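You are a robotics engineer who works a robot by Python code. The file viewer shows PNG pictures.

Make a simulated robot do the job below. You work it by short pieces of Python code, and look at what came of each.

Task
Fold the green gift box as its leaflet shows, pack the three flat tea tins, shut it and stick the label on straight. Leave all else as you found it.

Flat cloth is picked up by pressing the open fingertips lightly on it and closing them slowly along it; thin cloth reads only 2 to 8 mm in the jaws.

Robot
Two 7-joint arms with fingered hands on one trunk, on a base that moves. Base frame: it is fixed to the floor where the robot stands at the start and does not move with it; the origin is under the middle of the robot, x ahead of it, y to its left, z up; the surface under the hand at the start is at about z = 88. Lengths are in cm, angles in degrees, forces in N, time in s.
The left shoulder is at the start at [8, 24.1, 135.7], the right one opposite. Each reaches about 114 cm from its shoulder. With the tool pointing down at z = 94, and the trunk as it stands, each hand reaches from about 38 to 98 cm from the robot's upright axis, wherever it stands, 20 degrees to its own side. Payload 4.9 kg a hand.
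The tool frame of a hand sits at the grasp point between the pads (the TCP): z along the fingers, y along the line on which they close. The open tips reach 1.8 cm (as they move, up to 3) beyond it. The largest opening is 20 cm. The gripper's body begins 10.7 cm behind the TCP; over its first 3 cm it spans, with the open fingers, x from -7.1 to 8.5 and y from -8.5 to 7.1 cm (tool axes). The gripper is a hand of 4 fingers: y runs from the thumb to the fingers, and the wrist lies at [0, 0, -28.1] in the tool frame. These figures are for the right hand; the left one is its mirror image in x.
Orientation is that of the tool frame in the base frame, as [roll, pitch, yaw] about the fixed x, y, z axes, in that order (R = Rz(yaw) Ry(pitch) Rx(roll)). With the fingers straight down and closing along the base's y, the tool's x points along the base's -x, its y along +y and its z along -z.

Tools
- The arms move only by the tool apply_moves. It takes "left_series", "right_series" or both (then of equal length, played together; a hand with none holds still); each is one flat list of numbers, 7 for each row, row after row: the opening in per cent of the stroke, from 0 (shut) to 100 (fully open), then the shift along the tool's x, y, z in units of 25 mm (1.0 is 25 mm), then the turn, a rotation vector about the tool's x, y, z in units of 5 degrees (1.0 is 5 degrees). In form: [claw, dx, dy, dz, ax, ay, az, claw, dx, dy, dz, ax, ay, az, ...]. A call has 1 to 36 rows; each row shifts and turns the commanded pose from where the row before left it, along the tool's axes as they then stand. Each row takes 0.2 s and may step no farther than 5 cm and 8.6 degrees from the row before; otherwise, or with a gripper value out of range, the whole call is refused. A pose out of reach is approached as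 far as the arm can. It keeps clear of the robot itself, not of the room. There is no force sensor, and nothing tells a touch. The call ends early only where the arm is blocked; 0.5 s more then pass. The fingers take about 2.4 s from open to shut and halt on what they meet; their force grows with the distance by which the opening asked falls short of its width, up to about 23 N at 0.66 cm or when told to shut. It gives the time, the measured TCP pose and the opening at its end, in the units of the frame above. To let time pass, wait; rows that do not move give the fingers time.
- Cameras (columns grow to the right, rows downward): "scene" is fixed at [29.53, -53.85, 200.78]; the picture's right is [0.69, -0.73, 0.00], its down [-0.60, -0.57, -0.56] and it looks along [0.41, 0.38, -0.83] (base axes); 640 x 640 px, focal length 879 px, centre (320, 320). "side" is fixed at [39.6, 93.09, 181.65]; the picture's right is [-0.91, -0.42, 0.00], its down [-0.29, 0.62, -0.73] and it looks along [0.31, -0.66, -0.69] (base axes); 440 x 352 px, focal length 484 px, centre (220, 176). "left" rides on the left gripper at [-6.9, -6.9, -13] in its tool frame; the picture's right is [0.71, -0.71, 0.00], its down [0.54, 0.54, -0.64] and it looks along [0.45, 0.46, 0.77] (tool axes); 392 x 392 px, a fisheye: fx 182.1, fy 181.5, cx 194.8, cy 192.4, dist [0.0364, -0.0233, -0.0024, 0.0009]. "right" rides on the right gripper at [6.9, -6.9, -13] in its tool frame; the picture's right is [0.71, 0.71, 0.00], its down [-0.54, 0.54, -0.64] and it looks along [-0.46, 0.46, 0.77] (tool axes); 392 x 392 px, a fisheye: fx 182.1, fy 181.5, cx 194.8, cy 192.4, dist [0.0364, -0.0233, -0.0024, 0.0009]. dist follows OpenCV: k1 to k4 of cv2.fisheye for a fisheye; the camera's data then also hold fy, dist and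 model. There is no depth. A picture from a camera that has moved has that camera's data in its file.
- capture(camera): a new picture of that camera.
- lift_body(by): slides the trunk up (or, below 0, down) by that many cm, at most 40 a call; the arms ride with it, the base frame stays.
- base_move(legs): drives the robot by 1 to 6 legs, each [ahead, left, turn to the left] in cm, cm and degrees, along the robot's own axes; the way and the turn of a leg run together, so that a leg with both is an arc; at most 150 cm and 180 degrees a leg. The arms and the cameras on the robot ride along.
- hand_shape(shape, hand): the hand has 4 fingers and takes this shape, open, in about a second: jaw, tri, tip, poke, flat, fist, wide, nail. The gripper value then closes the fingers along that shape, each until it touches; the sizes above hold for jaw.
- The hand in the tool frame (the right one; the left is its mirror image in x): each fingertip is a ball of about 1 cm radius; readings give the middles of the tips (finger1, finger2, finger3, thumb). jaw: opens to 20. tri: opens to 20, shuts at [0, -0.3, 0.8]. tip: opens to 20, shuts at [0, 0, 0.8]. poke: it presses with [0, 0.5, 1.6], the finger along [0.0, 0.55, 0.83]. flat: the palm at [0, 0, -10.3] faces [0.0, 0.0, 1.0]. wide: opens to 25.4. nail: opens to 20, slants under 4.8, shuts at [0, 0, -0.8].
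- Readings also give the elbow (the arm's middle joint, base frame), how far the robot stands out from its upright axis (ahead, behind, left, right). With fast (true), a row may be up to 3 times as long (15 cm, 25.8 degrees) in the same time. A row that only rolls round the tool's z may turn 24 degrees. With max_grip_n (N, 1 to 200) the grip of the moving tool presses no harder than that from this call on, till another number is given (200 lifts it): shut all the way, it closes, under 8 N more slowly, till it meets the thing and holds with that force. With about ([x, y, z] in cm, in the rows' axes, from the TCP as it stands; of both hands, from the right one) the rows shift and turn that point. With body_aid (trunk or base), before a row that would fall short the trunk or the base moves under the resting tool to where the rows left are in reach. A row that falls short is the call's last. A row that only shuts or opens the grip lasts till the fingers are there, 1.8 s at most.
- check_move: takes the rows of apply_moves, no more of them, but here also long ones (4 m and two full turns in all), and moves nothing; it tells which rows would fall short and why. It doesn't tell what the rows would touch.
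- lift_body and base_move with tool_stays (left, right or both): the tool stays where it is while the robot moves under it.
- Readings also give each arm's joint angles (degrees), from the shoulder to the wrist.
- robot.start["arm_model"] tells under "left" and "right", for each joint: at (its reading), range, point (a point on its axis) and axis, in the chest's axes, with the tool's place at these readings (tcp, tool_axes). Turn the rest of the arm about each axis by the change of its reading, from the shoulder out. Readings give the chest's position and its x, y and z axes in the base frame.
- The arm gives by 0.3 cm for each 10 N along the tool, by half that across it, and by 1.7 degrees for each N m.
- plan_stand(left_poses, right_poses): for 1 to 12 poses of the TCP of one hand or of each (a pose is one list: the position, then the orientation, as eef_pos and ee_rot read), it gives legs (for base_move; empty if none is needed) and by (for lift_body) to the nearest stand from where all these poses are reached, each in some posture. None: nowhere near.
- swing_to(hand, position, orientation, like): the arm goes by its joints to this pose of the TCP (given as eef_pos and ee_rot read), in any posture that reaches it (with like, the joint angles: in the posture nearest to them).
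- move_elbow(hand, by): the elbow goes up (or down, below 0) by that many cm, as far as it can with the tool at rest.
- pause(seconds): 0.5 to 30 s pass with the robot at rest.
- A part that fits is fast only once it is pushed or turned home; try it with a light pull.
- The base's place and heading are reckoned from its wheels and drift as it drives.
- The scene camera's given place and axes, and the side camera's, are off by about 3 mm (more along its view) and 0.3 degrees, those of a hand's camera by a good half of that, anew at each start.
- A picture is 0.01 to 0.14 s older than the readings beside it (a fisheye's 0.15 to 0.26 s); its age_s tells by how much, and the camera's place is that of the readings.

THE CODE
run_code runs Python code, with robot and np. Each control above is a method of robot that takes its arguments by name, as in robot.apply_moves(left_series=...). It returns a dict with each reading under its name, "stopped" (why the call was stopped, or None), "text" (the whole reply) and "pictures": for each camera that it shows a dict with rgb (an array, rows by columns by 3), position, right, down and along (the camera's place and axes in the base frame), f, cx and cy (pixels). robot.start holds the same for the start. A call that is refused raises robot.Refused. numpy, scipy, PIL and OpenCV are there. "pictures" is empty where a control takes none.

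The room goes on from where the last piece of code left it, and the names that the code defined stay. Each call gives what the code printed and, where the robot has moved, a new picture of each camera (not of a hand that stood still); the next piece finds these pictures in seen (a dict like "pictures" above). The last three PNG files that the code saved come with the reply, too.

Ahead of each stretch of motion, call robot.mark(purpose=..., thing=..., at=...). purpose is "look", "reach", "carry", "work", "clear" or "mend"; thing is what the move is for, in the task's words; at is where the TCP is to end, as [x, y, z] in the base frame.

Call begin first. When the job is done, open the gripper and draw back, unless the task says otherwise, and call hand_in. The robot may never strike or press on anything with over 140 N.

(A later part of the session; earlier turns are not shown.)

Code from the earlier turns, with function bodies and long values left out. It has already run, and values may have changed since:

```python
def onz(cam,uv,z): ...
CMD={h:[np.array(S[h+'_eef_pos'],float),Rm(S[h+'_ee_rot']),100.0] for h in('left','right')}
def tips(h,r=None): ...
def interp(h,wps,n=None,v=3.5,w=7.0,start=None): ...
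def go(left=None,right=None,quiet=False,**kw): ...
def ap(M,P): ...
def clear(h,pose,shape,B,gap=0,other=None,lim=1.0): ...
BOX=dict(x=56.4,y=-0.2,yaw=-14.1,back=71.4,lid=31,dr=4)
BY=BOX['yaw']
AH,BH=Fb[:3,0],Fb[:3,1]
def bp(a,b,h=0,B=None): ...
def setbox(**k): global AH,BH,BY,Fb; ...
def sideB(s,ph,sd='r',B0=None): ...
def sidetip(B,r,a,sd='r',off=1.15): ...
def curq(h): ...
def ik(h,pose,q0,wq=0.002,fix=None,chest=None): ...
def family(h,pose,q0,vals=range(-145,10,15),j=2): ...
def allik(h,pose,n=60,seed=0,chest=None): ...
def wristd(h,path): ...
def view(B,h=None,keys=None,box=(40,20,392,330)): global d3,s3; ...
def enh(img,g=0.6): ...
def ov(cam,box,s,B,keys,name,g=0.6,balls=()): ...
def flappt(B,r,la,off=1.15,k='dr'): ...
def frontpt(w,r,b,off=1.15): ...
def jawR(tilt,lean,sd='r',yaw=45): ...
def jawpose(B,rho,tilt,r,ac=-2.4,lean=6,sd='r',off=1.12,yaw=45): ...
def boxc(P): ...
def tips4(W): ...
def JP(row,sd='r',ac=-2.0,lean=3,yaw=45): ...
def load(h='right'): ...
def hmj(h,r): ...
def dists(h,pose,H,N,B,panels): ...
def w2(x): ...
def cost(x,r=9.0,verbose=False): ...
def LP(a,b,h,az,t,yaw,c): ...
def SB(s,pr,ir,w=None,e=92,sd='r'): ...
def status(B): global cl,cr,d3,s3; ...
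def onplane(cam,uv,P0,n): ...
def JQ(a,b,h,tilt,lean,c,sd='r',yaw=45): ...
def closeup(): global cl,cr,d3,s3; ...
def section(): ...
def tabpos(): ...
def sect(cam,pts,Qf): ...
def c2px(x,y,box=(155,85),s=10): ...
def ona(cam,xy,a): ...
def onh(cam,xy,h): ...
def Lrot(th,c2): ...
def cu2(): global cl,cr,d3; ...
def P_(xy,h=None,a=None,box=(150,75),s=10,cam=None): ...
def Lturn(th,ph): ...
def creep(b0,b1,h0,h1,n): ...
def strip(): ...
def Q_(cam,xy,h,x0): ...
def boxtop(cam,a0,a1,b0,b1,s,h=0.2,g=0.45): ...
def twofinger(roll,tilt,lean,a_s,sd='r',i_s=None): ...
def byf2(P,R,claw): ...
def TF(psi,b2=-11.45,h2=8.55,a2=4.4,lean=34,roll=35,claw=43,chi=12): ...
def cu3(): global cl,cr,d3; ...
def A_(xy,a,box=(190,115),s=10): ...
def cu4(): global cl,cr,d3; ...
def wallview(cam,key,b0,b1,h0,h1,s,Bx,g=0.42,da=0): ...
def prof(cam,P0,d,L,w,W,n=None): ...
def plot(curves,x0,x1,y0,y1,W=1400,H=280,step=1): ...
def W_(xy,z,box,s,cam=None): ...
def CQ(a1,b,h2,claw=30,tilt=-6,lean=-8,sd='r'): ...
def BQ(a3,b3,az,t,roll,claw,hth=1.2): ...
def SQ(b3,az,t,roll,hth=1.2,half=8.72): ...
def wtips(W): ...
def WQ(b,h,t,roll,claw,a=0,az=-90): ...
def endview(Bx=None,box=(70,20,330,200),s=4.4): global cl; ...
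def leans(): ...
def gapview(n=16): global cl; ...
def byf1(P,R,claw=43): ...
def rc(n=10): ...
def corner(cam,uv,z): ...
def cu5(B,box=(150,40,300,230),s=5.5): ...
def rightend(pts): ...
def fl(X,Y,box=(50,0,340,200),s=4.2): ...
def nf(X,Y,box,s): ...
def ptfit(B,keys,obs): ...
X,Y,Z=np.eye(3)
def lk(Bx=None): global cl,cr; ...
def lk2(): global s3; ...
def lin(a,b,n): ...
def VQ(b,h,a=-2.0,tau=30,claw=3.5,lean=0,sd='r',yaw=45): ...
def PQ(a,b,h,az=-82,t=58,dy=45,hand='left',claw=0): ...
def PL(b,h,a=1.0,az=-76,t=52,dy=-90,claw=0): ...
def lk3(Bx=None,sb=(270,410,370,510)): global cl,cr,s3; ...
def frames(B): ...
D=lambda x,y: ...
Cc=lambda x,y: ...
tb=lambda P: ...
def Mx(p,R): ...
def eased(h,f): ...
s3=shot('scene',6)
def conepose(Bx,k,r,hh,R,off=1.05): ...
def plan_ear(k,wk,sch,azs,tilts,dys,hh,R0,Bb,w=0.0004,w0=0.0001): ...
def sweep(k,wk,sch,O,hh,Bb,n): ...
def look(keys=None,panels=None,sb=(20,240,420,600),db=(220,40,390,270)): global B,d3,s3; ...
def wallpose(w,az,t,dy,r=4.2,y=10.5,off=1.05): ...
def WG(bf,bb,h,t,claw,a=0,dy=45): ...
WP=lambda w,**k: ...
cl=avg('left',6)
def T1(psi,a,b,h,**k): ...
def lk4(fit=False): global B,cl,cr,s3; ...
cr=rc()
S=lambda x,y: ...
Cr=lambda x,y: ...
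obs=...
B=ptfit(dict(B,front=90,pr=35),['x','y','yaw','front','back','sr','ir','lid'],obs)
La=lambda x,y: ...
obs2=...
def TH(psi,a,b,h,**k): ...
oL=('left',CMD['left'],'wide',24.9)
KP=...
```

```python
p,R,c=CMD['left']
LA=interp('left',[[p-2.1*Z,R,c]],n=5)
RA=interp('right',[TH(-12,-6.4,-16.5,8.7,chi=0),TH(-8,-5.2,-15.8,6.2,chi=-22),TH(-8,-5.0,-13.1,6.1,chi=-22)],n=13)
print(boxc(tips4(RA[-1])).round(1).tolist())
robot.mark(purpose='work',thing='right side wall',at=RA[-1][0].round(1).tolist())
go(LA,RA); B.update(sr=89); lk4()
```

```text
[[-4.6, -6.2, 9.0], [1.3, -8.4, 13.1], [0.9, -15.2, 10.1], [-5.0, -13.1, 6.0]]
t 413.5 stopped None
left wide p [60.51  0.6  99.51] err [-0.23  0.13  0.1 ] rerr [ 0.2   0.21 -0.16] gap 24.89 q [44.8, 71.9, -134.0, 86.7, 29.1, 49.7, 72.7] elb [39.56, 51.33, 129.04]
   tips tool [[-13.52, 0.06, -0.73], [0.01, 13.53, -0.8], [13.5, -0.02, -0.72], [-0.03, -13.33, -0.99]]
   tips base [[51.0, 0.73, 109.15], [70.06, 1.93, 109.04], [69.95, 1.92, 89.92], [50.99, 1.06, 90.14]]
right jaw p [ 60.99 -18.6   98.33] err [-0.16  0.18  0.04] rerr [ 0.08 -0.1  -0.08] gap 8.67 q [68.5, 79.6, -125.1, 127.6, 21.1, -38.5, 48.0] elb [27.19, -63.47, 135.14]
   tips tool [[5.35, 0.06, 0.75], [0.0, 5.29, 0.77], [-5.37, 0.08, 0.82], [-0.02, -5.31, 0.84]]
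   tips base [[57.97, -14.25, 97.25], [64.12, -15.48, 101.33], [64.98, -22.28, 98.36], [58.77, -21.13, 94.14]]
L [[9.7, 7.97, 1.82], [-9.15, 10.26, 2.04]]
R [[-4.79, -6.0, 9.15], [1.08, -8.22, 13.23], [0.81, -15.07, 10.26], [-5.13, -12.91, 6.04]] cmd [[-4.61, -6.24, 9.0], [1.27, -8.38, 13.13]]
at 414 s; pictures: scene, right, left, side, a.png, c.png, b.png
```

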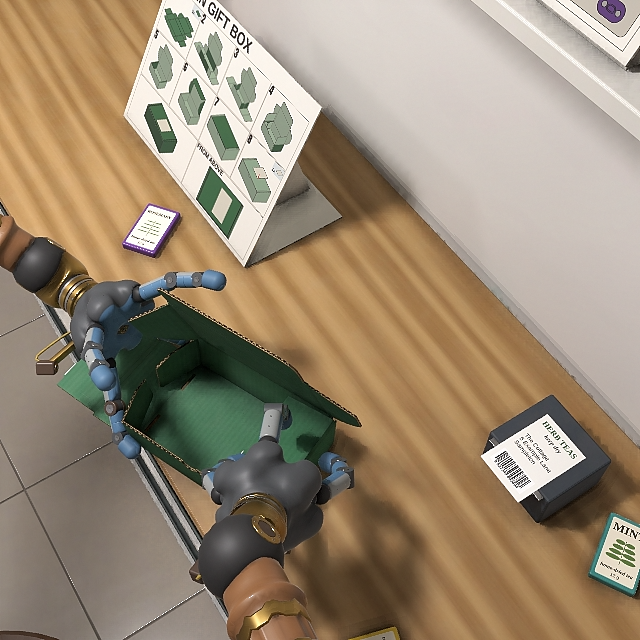

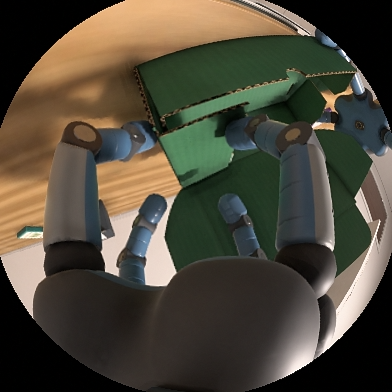

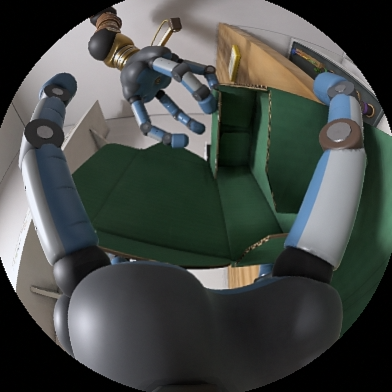

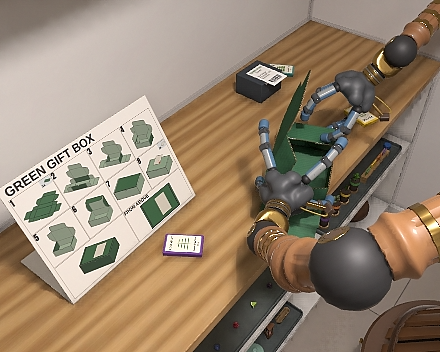

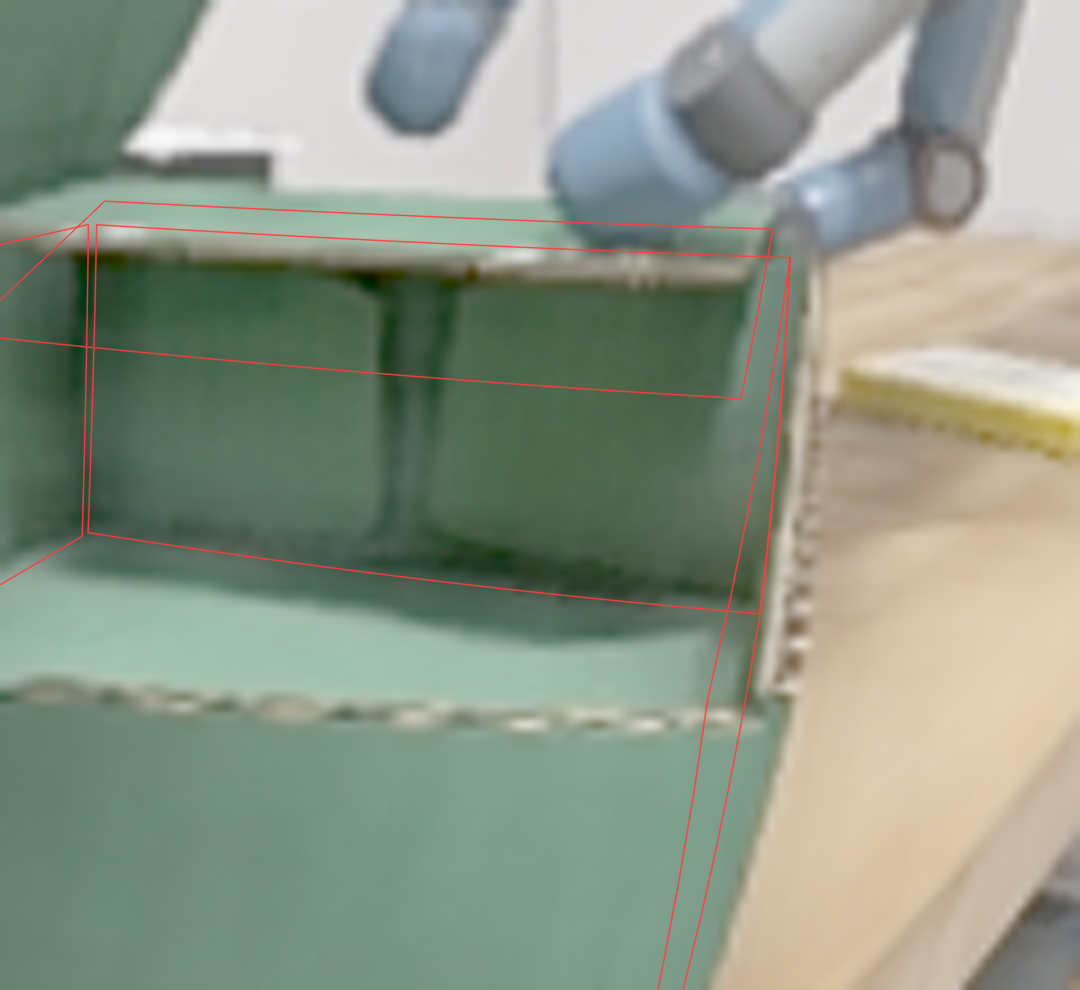

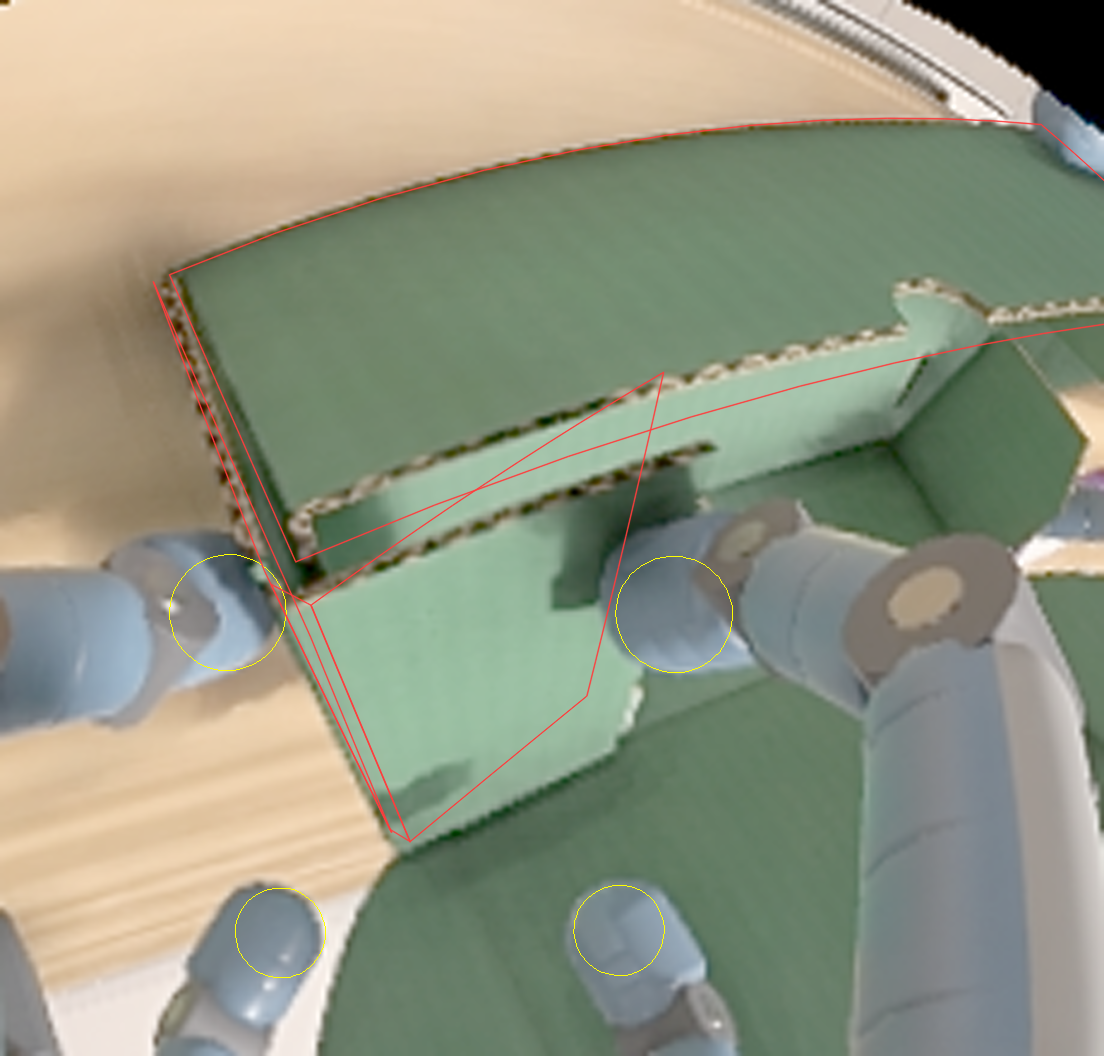

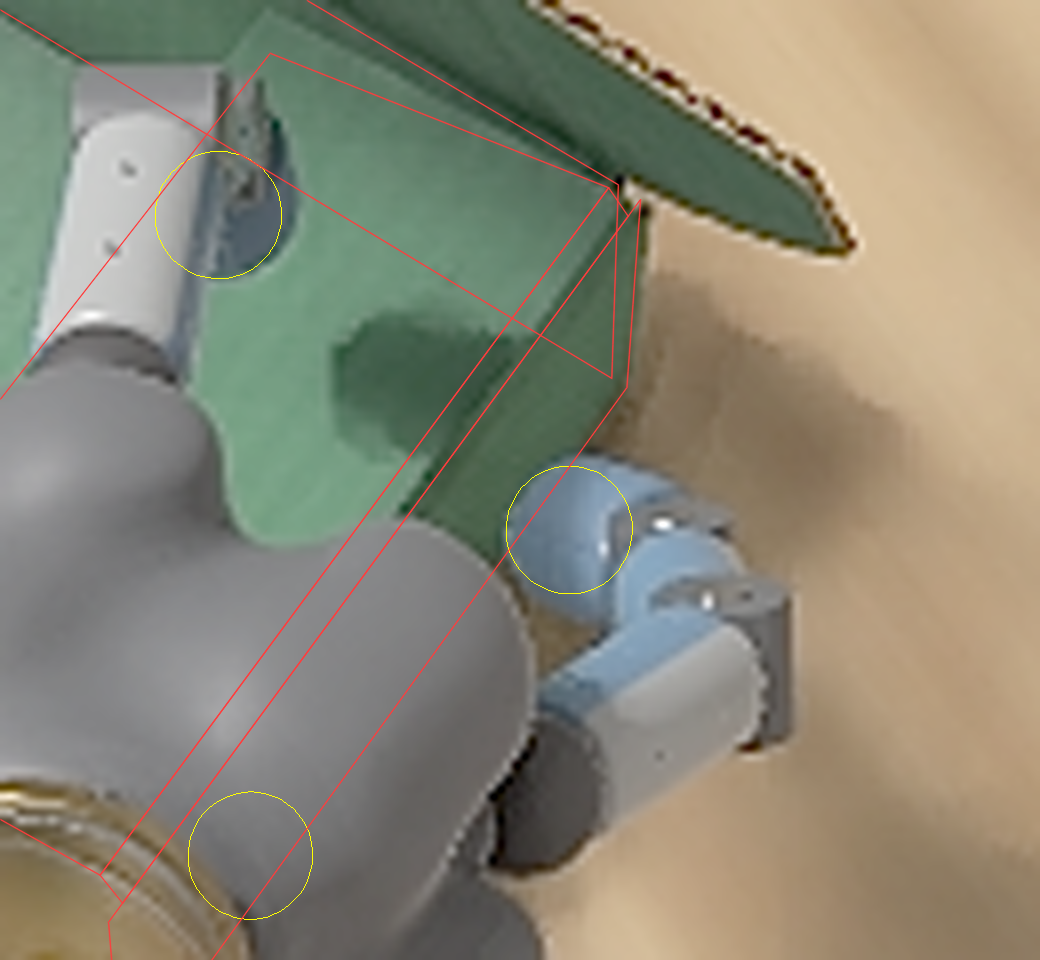

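```python
p,R,c=CMD['left']
RB=interp('right',[TH(-13,-5.2,-13.2,6.0,chi=0),TH(-18,-5.2,-13.7,6.0,chi=12),T1(-20,-0.9,-7.8,5.4)],n=13)
robot.mark(purpose='work',thing='right inner side panel',at=RB[-1][0].round(1).tolist())
go([[p+0.1*AH,R,95]],[CMD['right']]*2+RB); B.update(sr=88,pr=50,ir=95); lk4()
```

```text
t 418.0 stopped None
left wide p [60.73  0.48 99.52] err [-0.11 -0.    0.11] rerr [ 0.06  0.1  -0.12] gap 23.93 q [44.6, 71.5, -134.0, 85.9, 29.0, 50.1, 72.6] elb [39.51, 51.09, 129.03]
   tips tool [[-12.9, 0.0, -0.45], [-0.02, 12.75, -0.4], [12.87, 0.14, -0.53], [-0.02, -13.01, -0.62]]
   tips base [[51.61, 0.37, 108.66], [69.71, 1.41, 108.53], [69.86, 1.57, 90.5], [51.48, 0.56, 90.35]]
right jaw p [ 62.8  -19.64  96.61] err [-0.18  0.07  0.15] rerr [0.03 0.13 0.14] gap 8.49 q [44.4, 71.9, -115.5, 120.3, 30.5, -93.7, 64.2] elb [40.54, -50.9, 130.37]
   tips tool [[5.18, 0.04, 0.76], [0.0, 5.29, 0.77], [-5.37, 0.08, 0.82], [0.0, -5.17, 0.76]]
   tips base [[61.92, -15.38, 93.7], [67.65, -17.68, 97.73], [64.57, -24.48, 98.33], [58.77, -22.0, 94.26]]
L [[9.56, 7.65, 2.4], [-8.74, 9.68, 2.25]]
R [[-1.08, -7.76, 5.6], [4.19, -10.98, 9.63], [0.04, -17.17, 10.23], [-5.27, -13.77, 6.16]] cmd [[-0.9, -7.8, 5.3], [4.41, -11.12, 9.43]]
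at 418 s; pictures: scene, right, left, side, a.png, c.png, b.png
```

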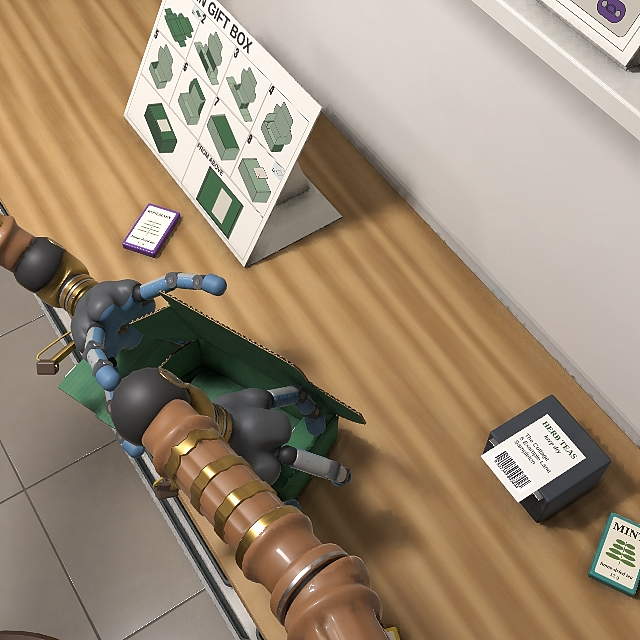

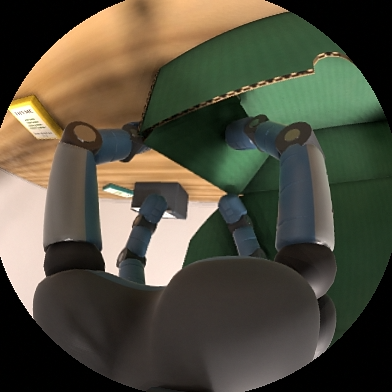

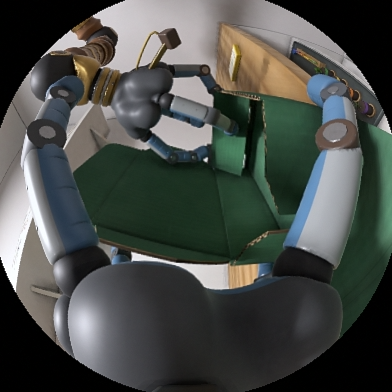

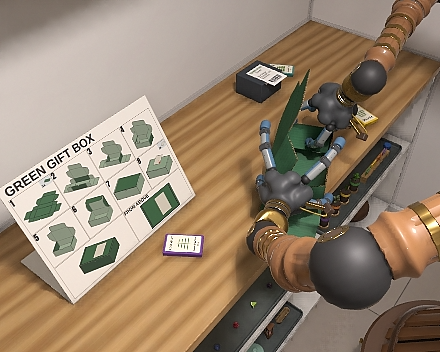

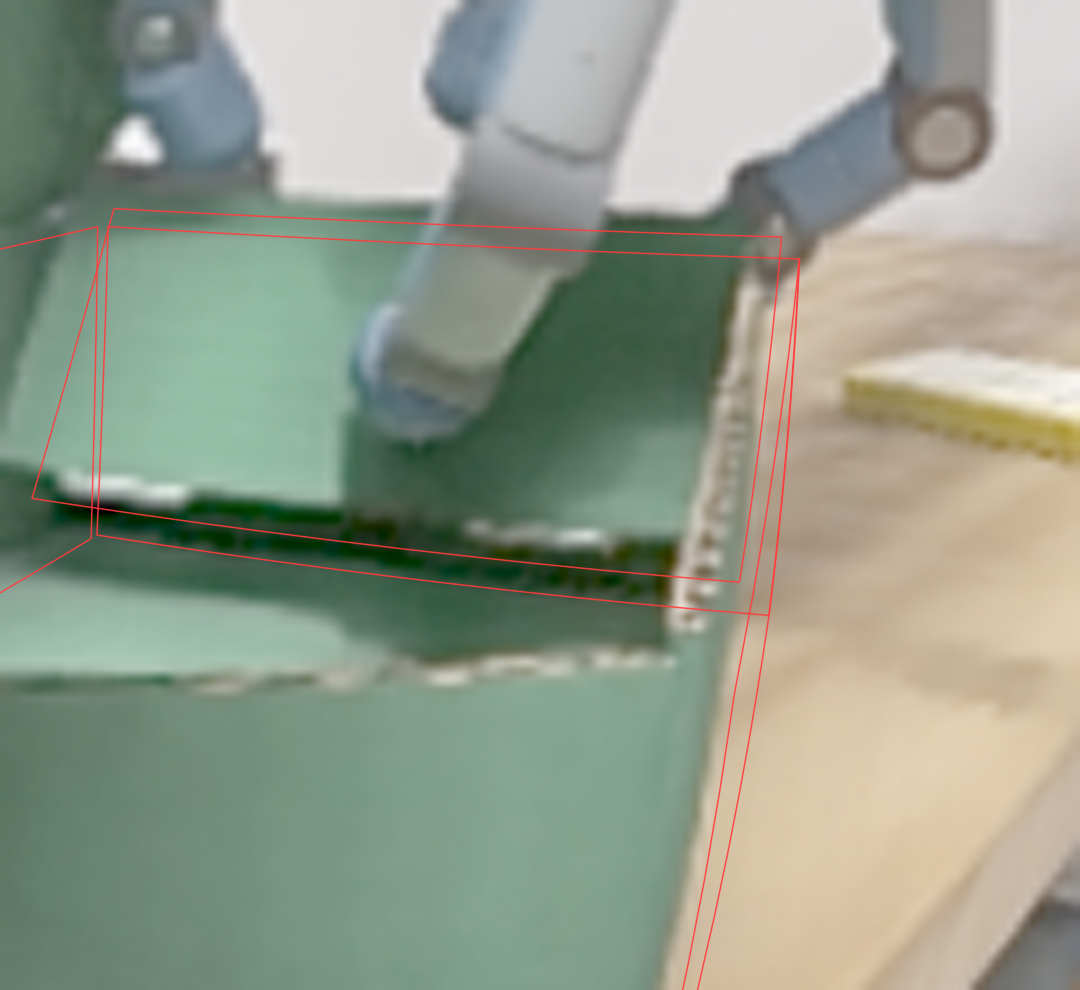

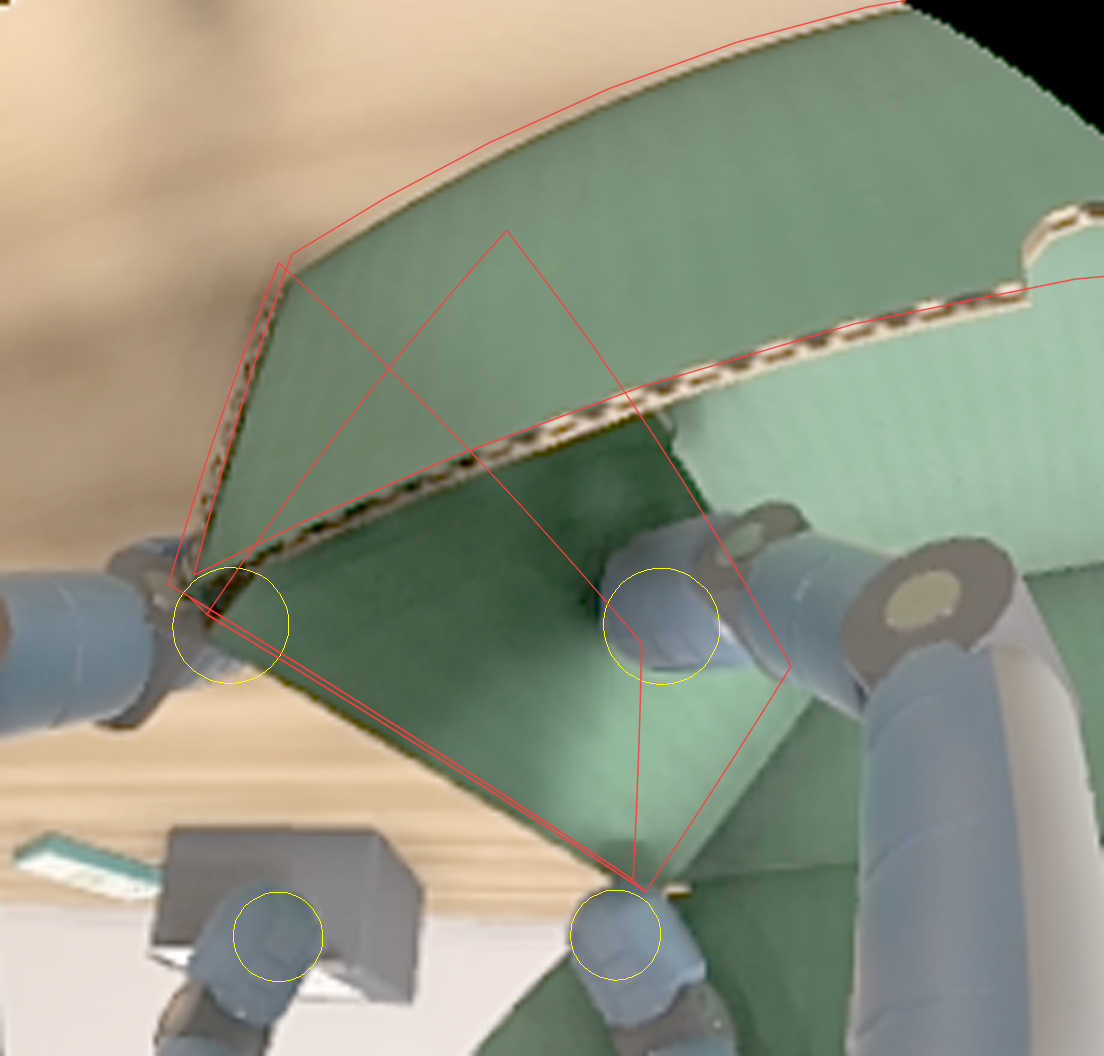

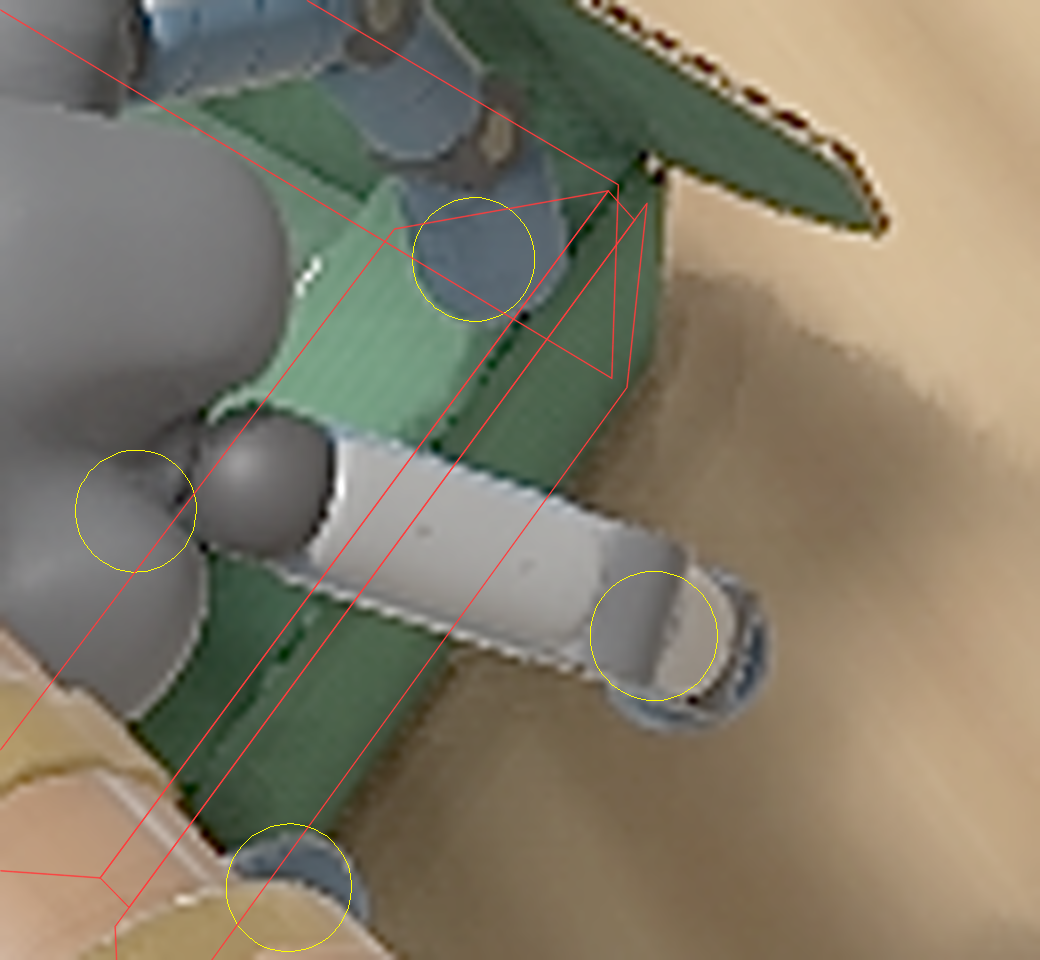

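```python
Sb=lambda x,y:nf(x,y,(255,395),8)
obs=[(cr,'front',[0,11.55,0],Cr(297,274)),(cr,'front',[7.35,11.55,0],Cr(210,590)),(cr,'ir',[0,-7.3,0],Cr(212,622)),(cr,'ir',[7.08,-7.1,0],Cr(655,412)),(cr,'front',[7.35,1.5,0],Cr(1025,296)),
(s3,'sr',[7.28,7.68,-0.1],Sb(667,180)),(s3,'sr',[0,7.68,-0.1],Sb(655,362)),(s3,'ir',[7.08,7.1,0],Sb(392,180)),(s3,'lid',[0,-10.8,0],Sb(645,157)),
(cl,'front',[7.35,-11.55,0],La(690,630)),(cl,'front',[7.35,11.55,0],La(752,250)),(cl,'back',[7.33,-11.55,0],La(55,215))]
Bx=ptfit(dict(B,ra=0.5,dz=0.1,ir=88),['x','y','yaw','front','back','sr','ir','ra','dz'],[o for i,o in enumerate(obs) if i not in(4,)])
Fx=frames(Bx); print([boxc(ap(Fx['ir'],[0,a,0])).round(2).tolist() for a in(-7.3,0,4.5)])
print([boxc(onz(s3,Sb(*px),88.1+7.85)).round(2).tolist() for px in((590,215),(485,370),(285,655),(190,790))])
for px in((260,668),(450,790),(600,878)): print(boxc(onz(cr,Cr(*px),88.1+7.9)).round(2))
```

```text
{'x': 62.26, 'y': -7.89, 'yaw': 10.74, 'front': 91.06, 'back': 86.9, 'sr': 86.6, 'ir': 51.67, 'ra': 1.68, 'dz': -0.2} [[0.6, 0.9], [0.3, 0.1], [-0.8, 0.8], [0.3, -0.5], [5.1, 3.4], [1.4, 2.1], [-10.1, -19.2], [-0.6, -1.9], [-0.1, -0.1], [3.2, -0.5], [3.4, -0.7]]
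[[-6.54, -12.59, 7.21], [0.76, -12.43, 7.21], [5.25, -12.33, 7.21]]
[[6.72, -11.61, 7.85], [3.38, -11.74, 7.85], [-2.6, -11.88, 7.85], [-5.33, -11.95, 7.85]]
[ -6.01 -11.84   7.9 ]
[ -0.91 -12.07   7.9 ]
[  5.35 -11.97   7.9 ]
at 418 s; pictures: none, as the robot has not moved
```

```python
def reframe(a0,b0,dyaw):
    pw=bp(a0,b0,0); yw=BY+dyaw; o=pw+11.87*np.array([-np.sin(np.radians(yw)),np.cos(np.radians(yw)),0])
    setbox(x=round(float(o[0]),2),y=round(float(o[1]),2),yaw=round(yw,2)); B.update(x=BOX['x'],y=BOX['y'],yaw=BY); print(BOX['x'],BOX['y'],BY)
reframe(0.5,-12.07,1.5); print(boxc(tips('right')).round(2).tolist())
p,R,c=CMD['left']
R3=[TF(-23,-11.2,9.45,4.1),TF(-24,-11.6,9.35,4.3),TF(-24.5,-11.9,9.15,4.45),TF(-24.5,-11.9,8.7,4.5),TF(-24,-11.85,8.25,4.5),TF(-23,-11.8,8.0,4.5)]
go([[p-0.25*Z,R,c],[p-0.45*Z,R,c]],R3); B.update(sr=89,pr=55,ir=95,front=91); lk4()
```

```text
61.92 -7.72 11.0
[[-1.46, -7.52, 5.6], [3.72, -10.87, 9.63], [-0.59, -16.96, 10.23], [-5.81, -13.41, 6.16]]
t 419.6 stopped None
left wide p [60.53  0.51 99.04] err [-0.31  0.03  0.08] rerr [ 0.15 -0.09 -0.29] gap 23.92 q [44.2, 71.1, -134.1, 85.0, 28.7, 50.5, 72.6] elb [39.63, 50.9, 129.01]
   tips tool [[-12.9, 0.0, -0.45], [-0.02, 12.75, -0.4], [12.92, 0.17, -0.46], [-0.02, -13.01, -0.62]]
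   tips base [[51.38, 0.42, 108.15], [69.48, 1.4, 108.09], [69.76, 1.52, 90.04], [51.31, 0.63, 89.84]]
right jaw p [ 63.37 -20.02  95.69] err [-0.27  0.22  0.76] rerr [ 0.74 -1.45  0.48] gap 8.61 q [44.9, 70.8, -116.2, 118.9, 28.2, -92.5, 64.9] elb [39.93, -50.8, 129.67]
   tips tool [[5.22, -0.06, 0.8], [-0.24, 5.35, 0.74], [-5.37, 0.08, 0.82], [0.01, -5.29, 0.82]]
   tips base [[62.58, -15.72, 92.72], [68.31, -18.35, 97.12], [65.0, -24.91, 97.4], [59.29, -22.32, 93.1]]
L [[9.46, 7.57, 1.94], [-8.82, 10.22, 1.74]]
R [[-0.88, -7.98, 4.62], [4.24, -11.66, 9.02], [-0.26, -17.47, 9.3], [-5.37, -13.83, 5.0]] cmd [[-0.62, -8.21, 3.77], [4.5, -11.8, 7.9]]
at 420 s; pictures: scene, right, left, side, a.png, c.png, b.png
```

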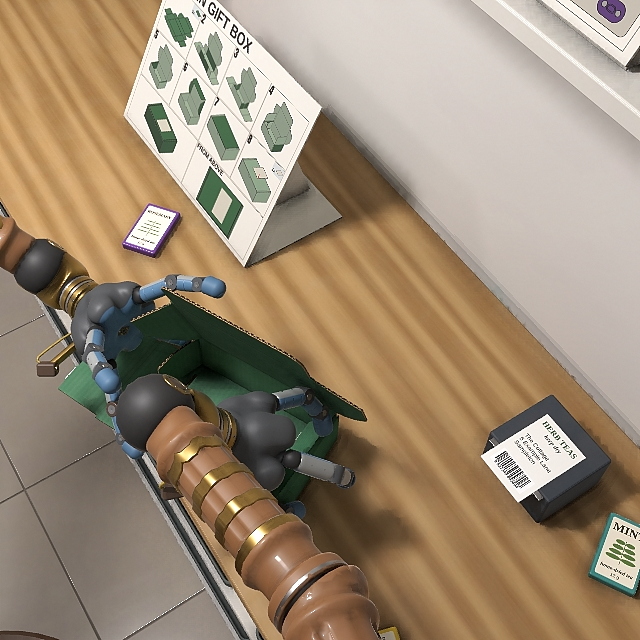

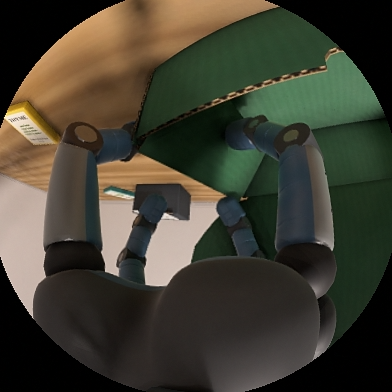

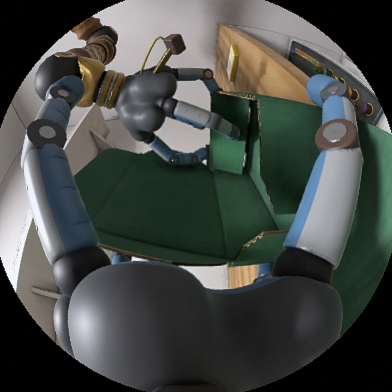

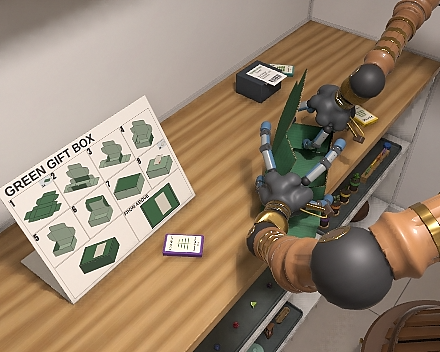

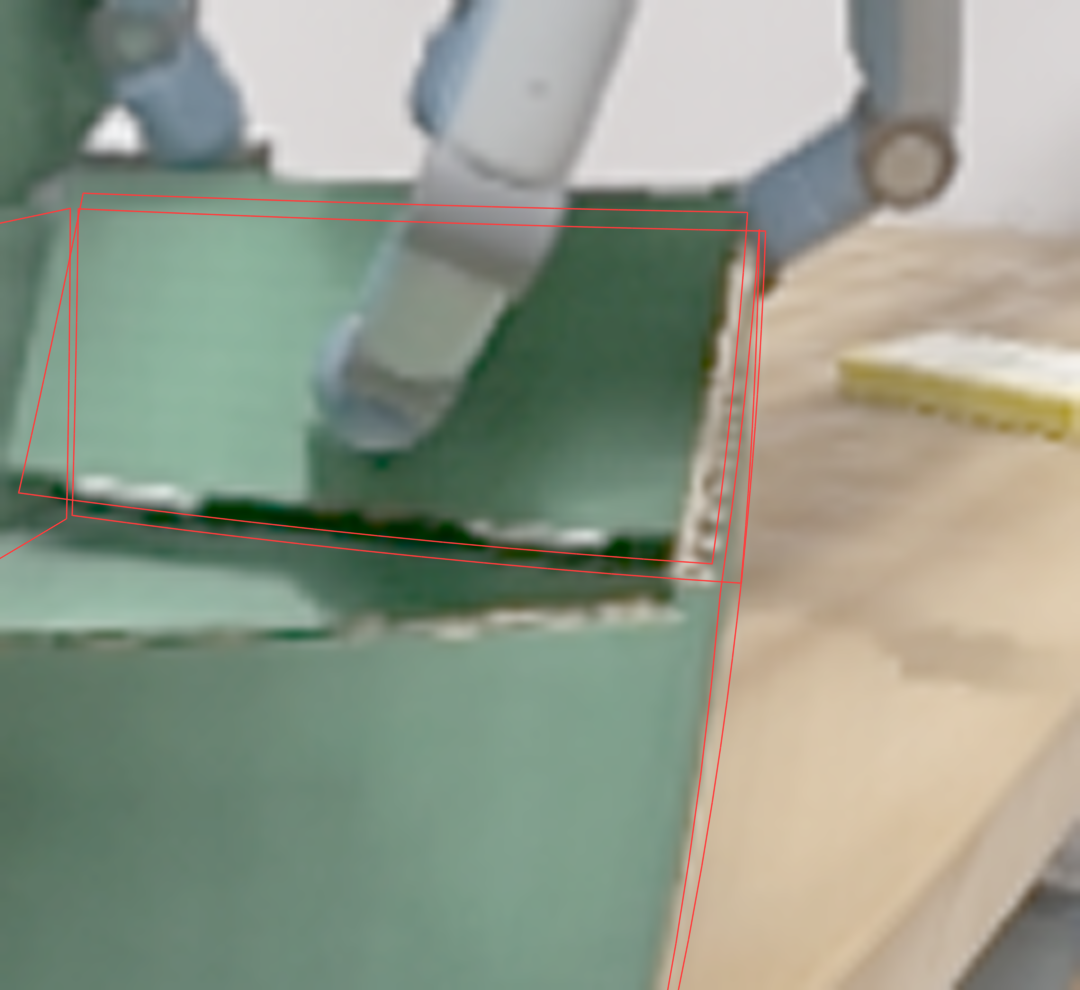

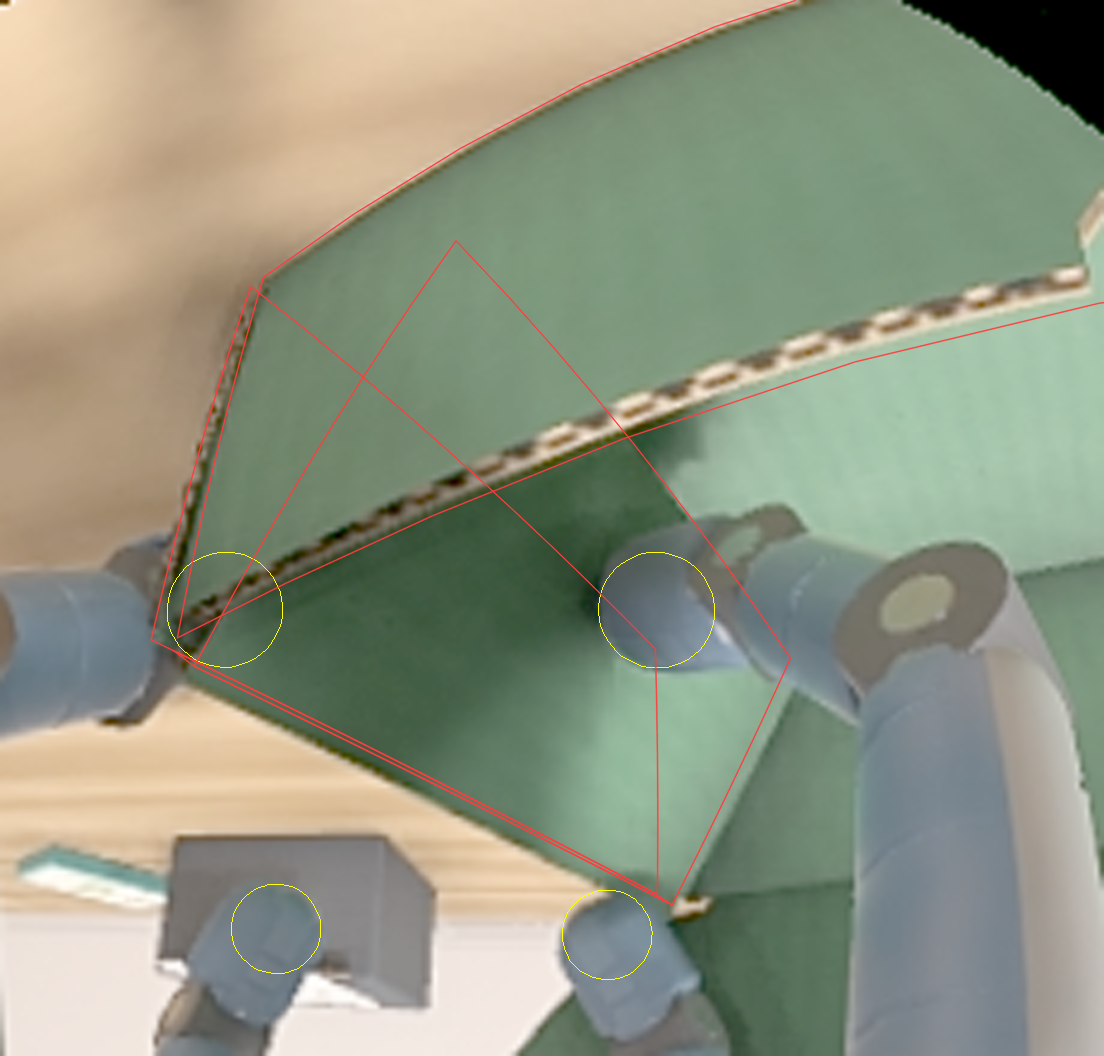

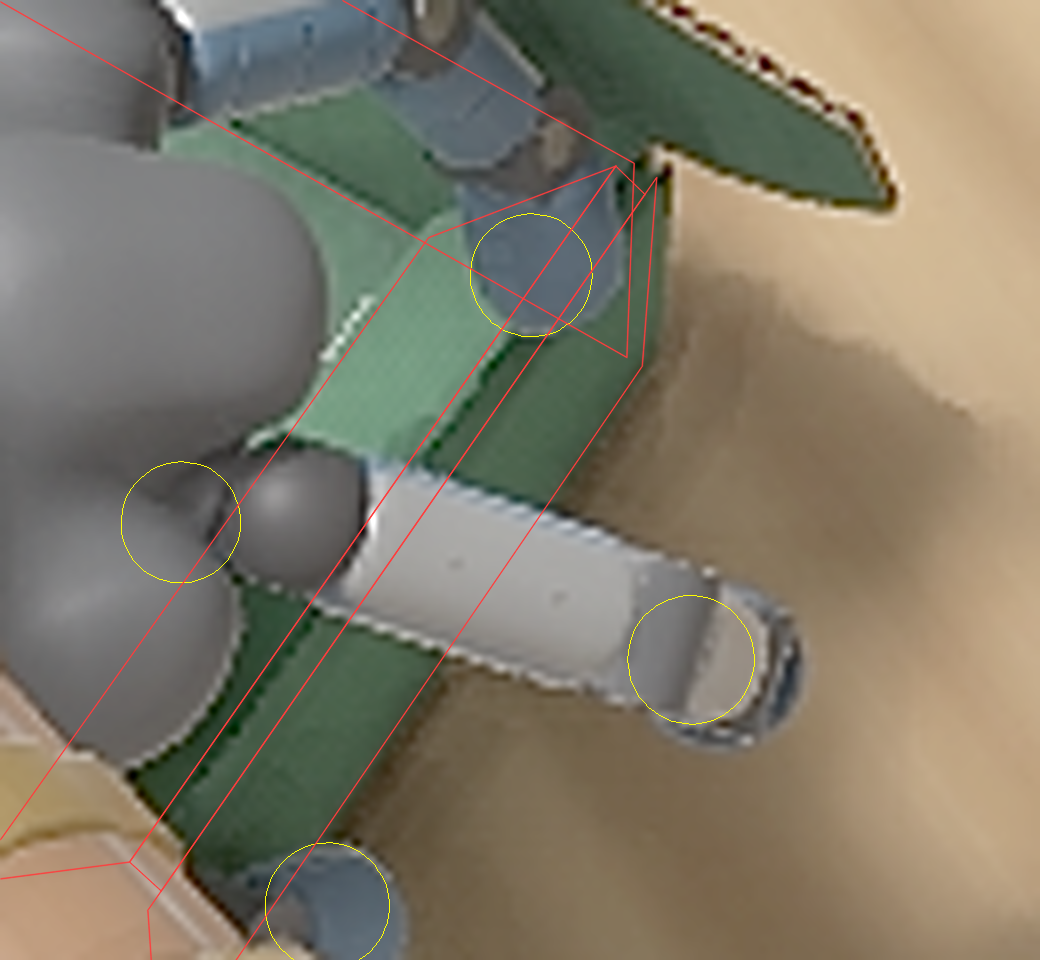

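```python
R4=interp('right',[TF(-13,-11.68,7.85,4.6),TF(-2.5,-11.55,7.75,4.7)],n=11)
go(right=R4); B.update(sr=89.5,pr=62,ir=110); lk4()
```

```text
t 423.0 stopped None
right jaw p [ 64.63 -21.32  94.94] err [-0.11  0.26  0.26] rerr [ 0.27 -0.1   0.02] gap 8.54 q [50.0, 77.7, -122.1, 121.2, 25.9, -75.3, 50.7] elb [38.63, -55.09, 134.28]
   tips tool [[5.16, -0.07, 0.68], [0.03, 5.24, 0.81], [-5.37, 0.08, 0.82], [0.01, -5.29, 0.82]]
   tips base [[62.32, -17.64, 92.07], [68.55, -17.92, 96.03], [67.86, -25.33, 96.66], [61.54, -24.92, 92.46]]
L [[9.42, 7.55, 1.6], [-8.82, 10.16, 1.58]]
R [[-1.5, -9.81, 3.97], [4.56, -11.28, 7.93], [2.47, -18.42, 8.56], [-3.66, -16.81, 4.36]] cmd [[-1.36, -9.98, 3.52], [4.7, -11.55, 7.65]]
at 423 s; pictures: scene, right, side, a.png, c.png, b.png
```

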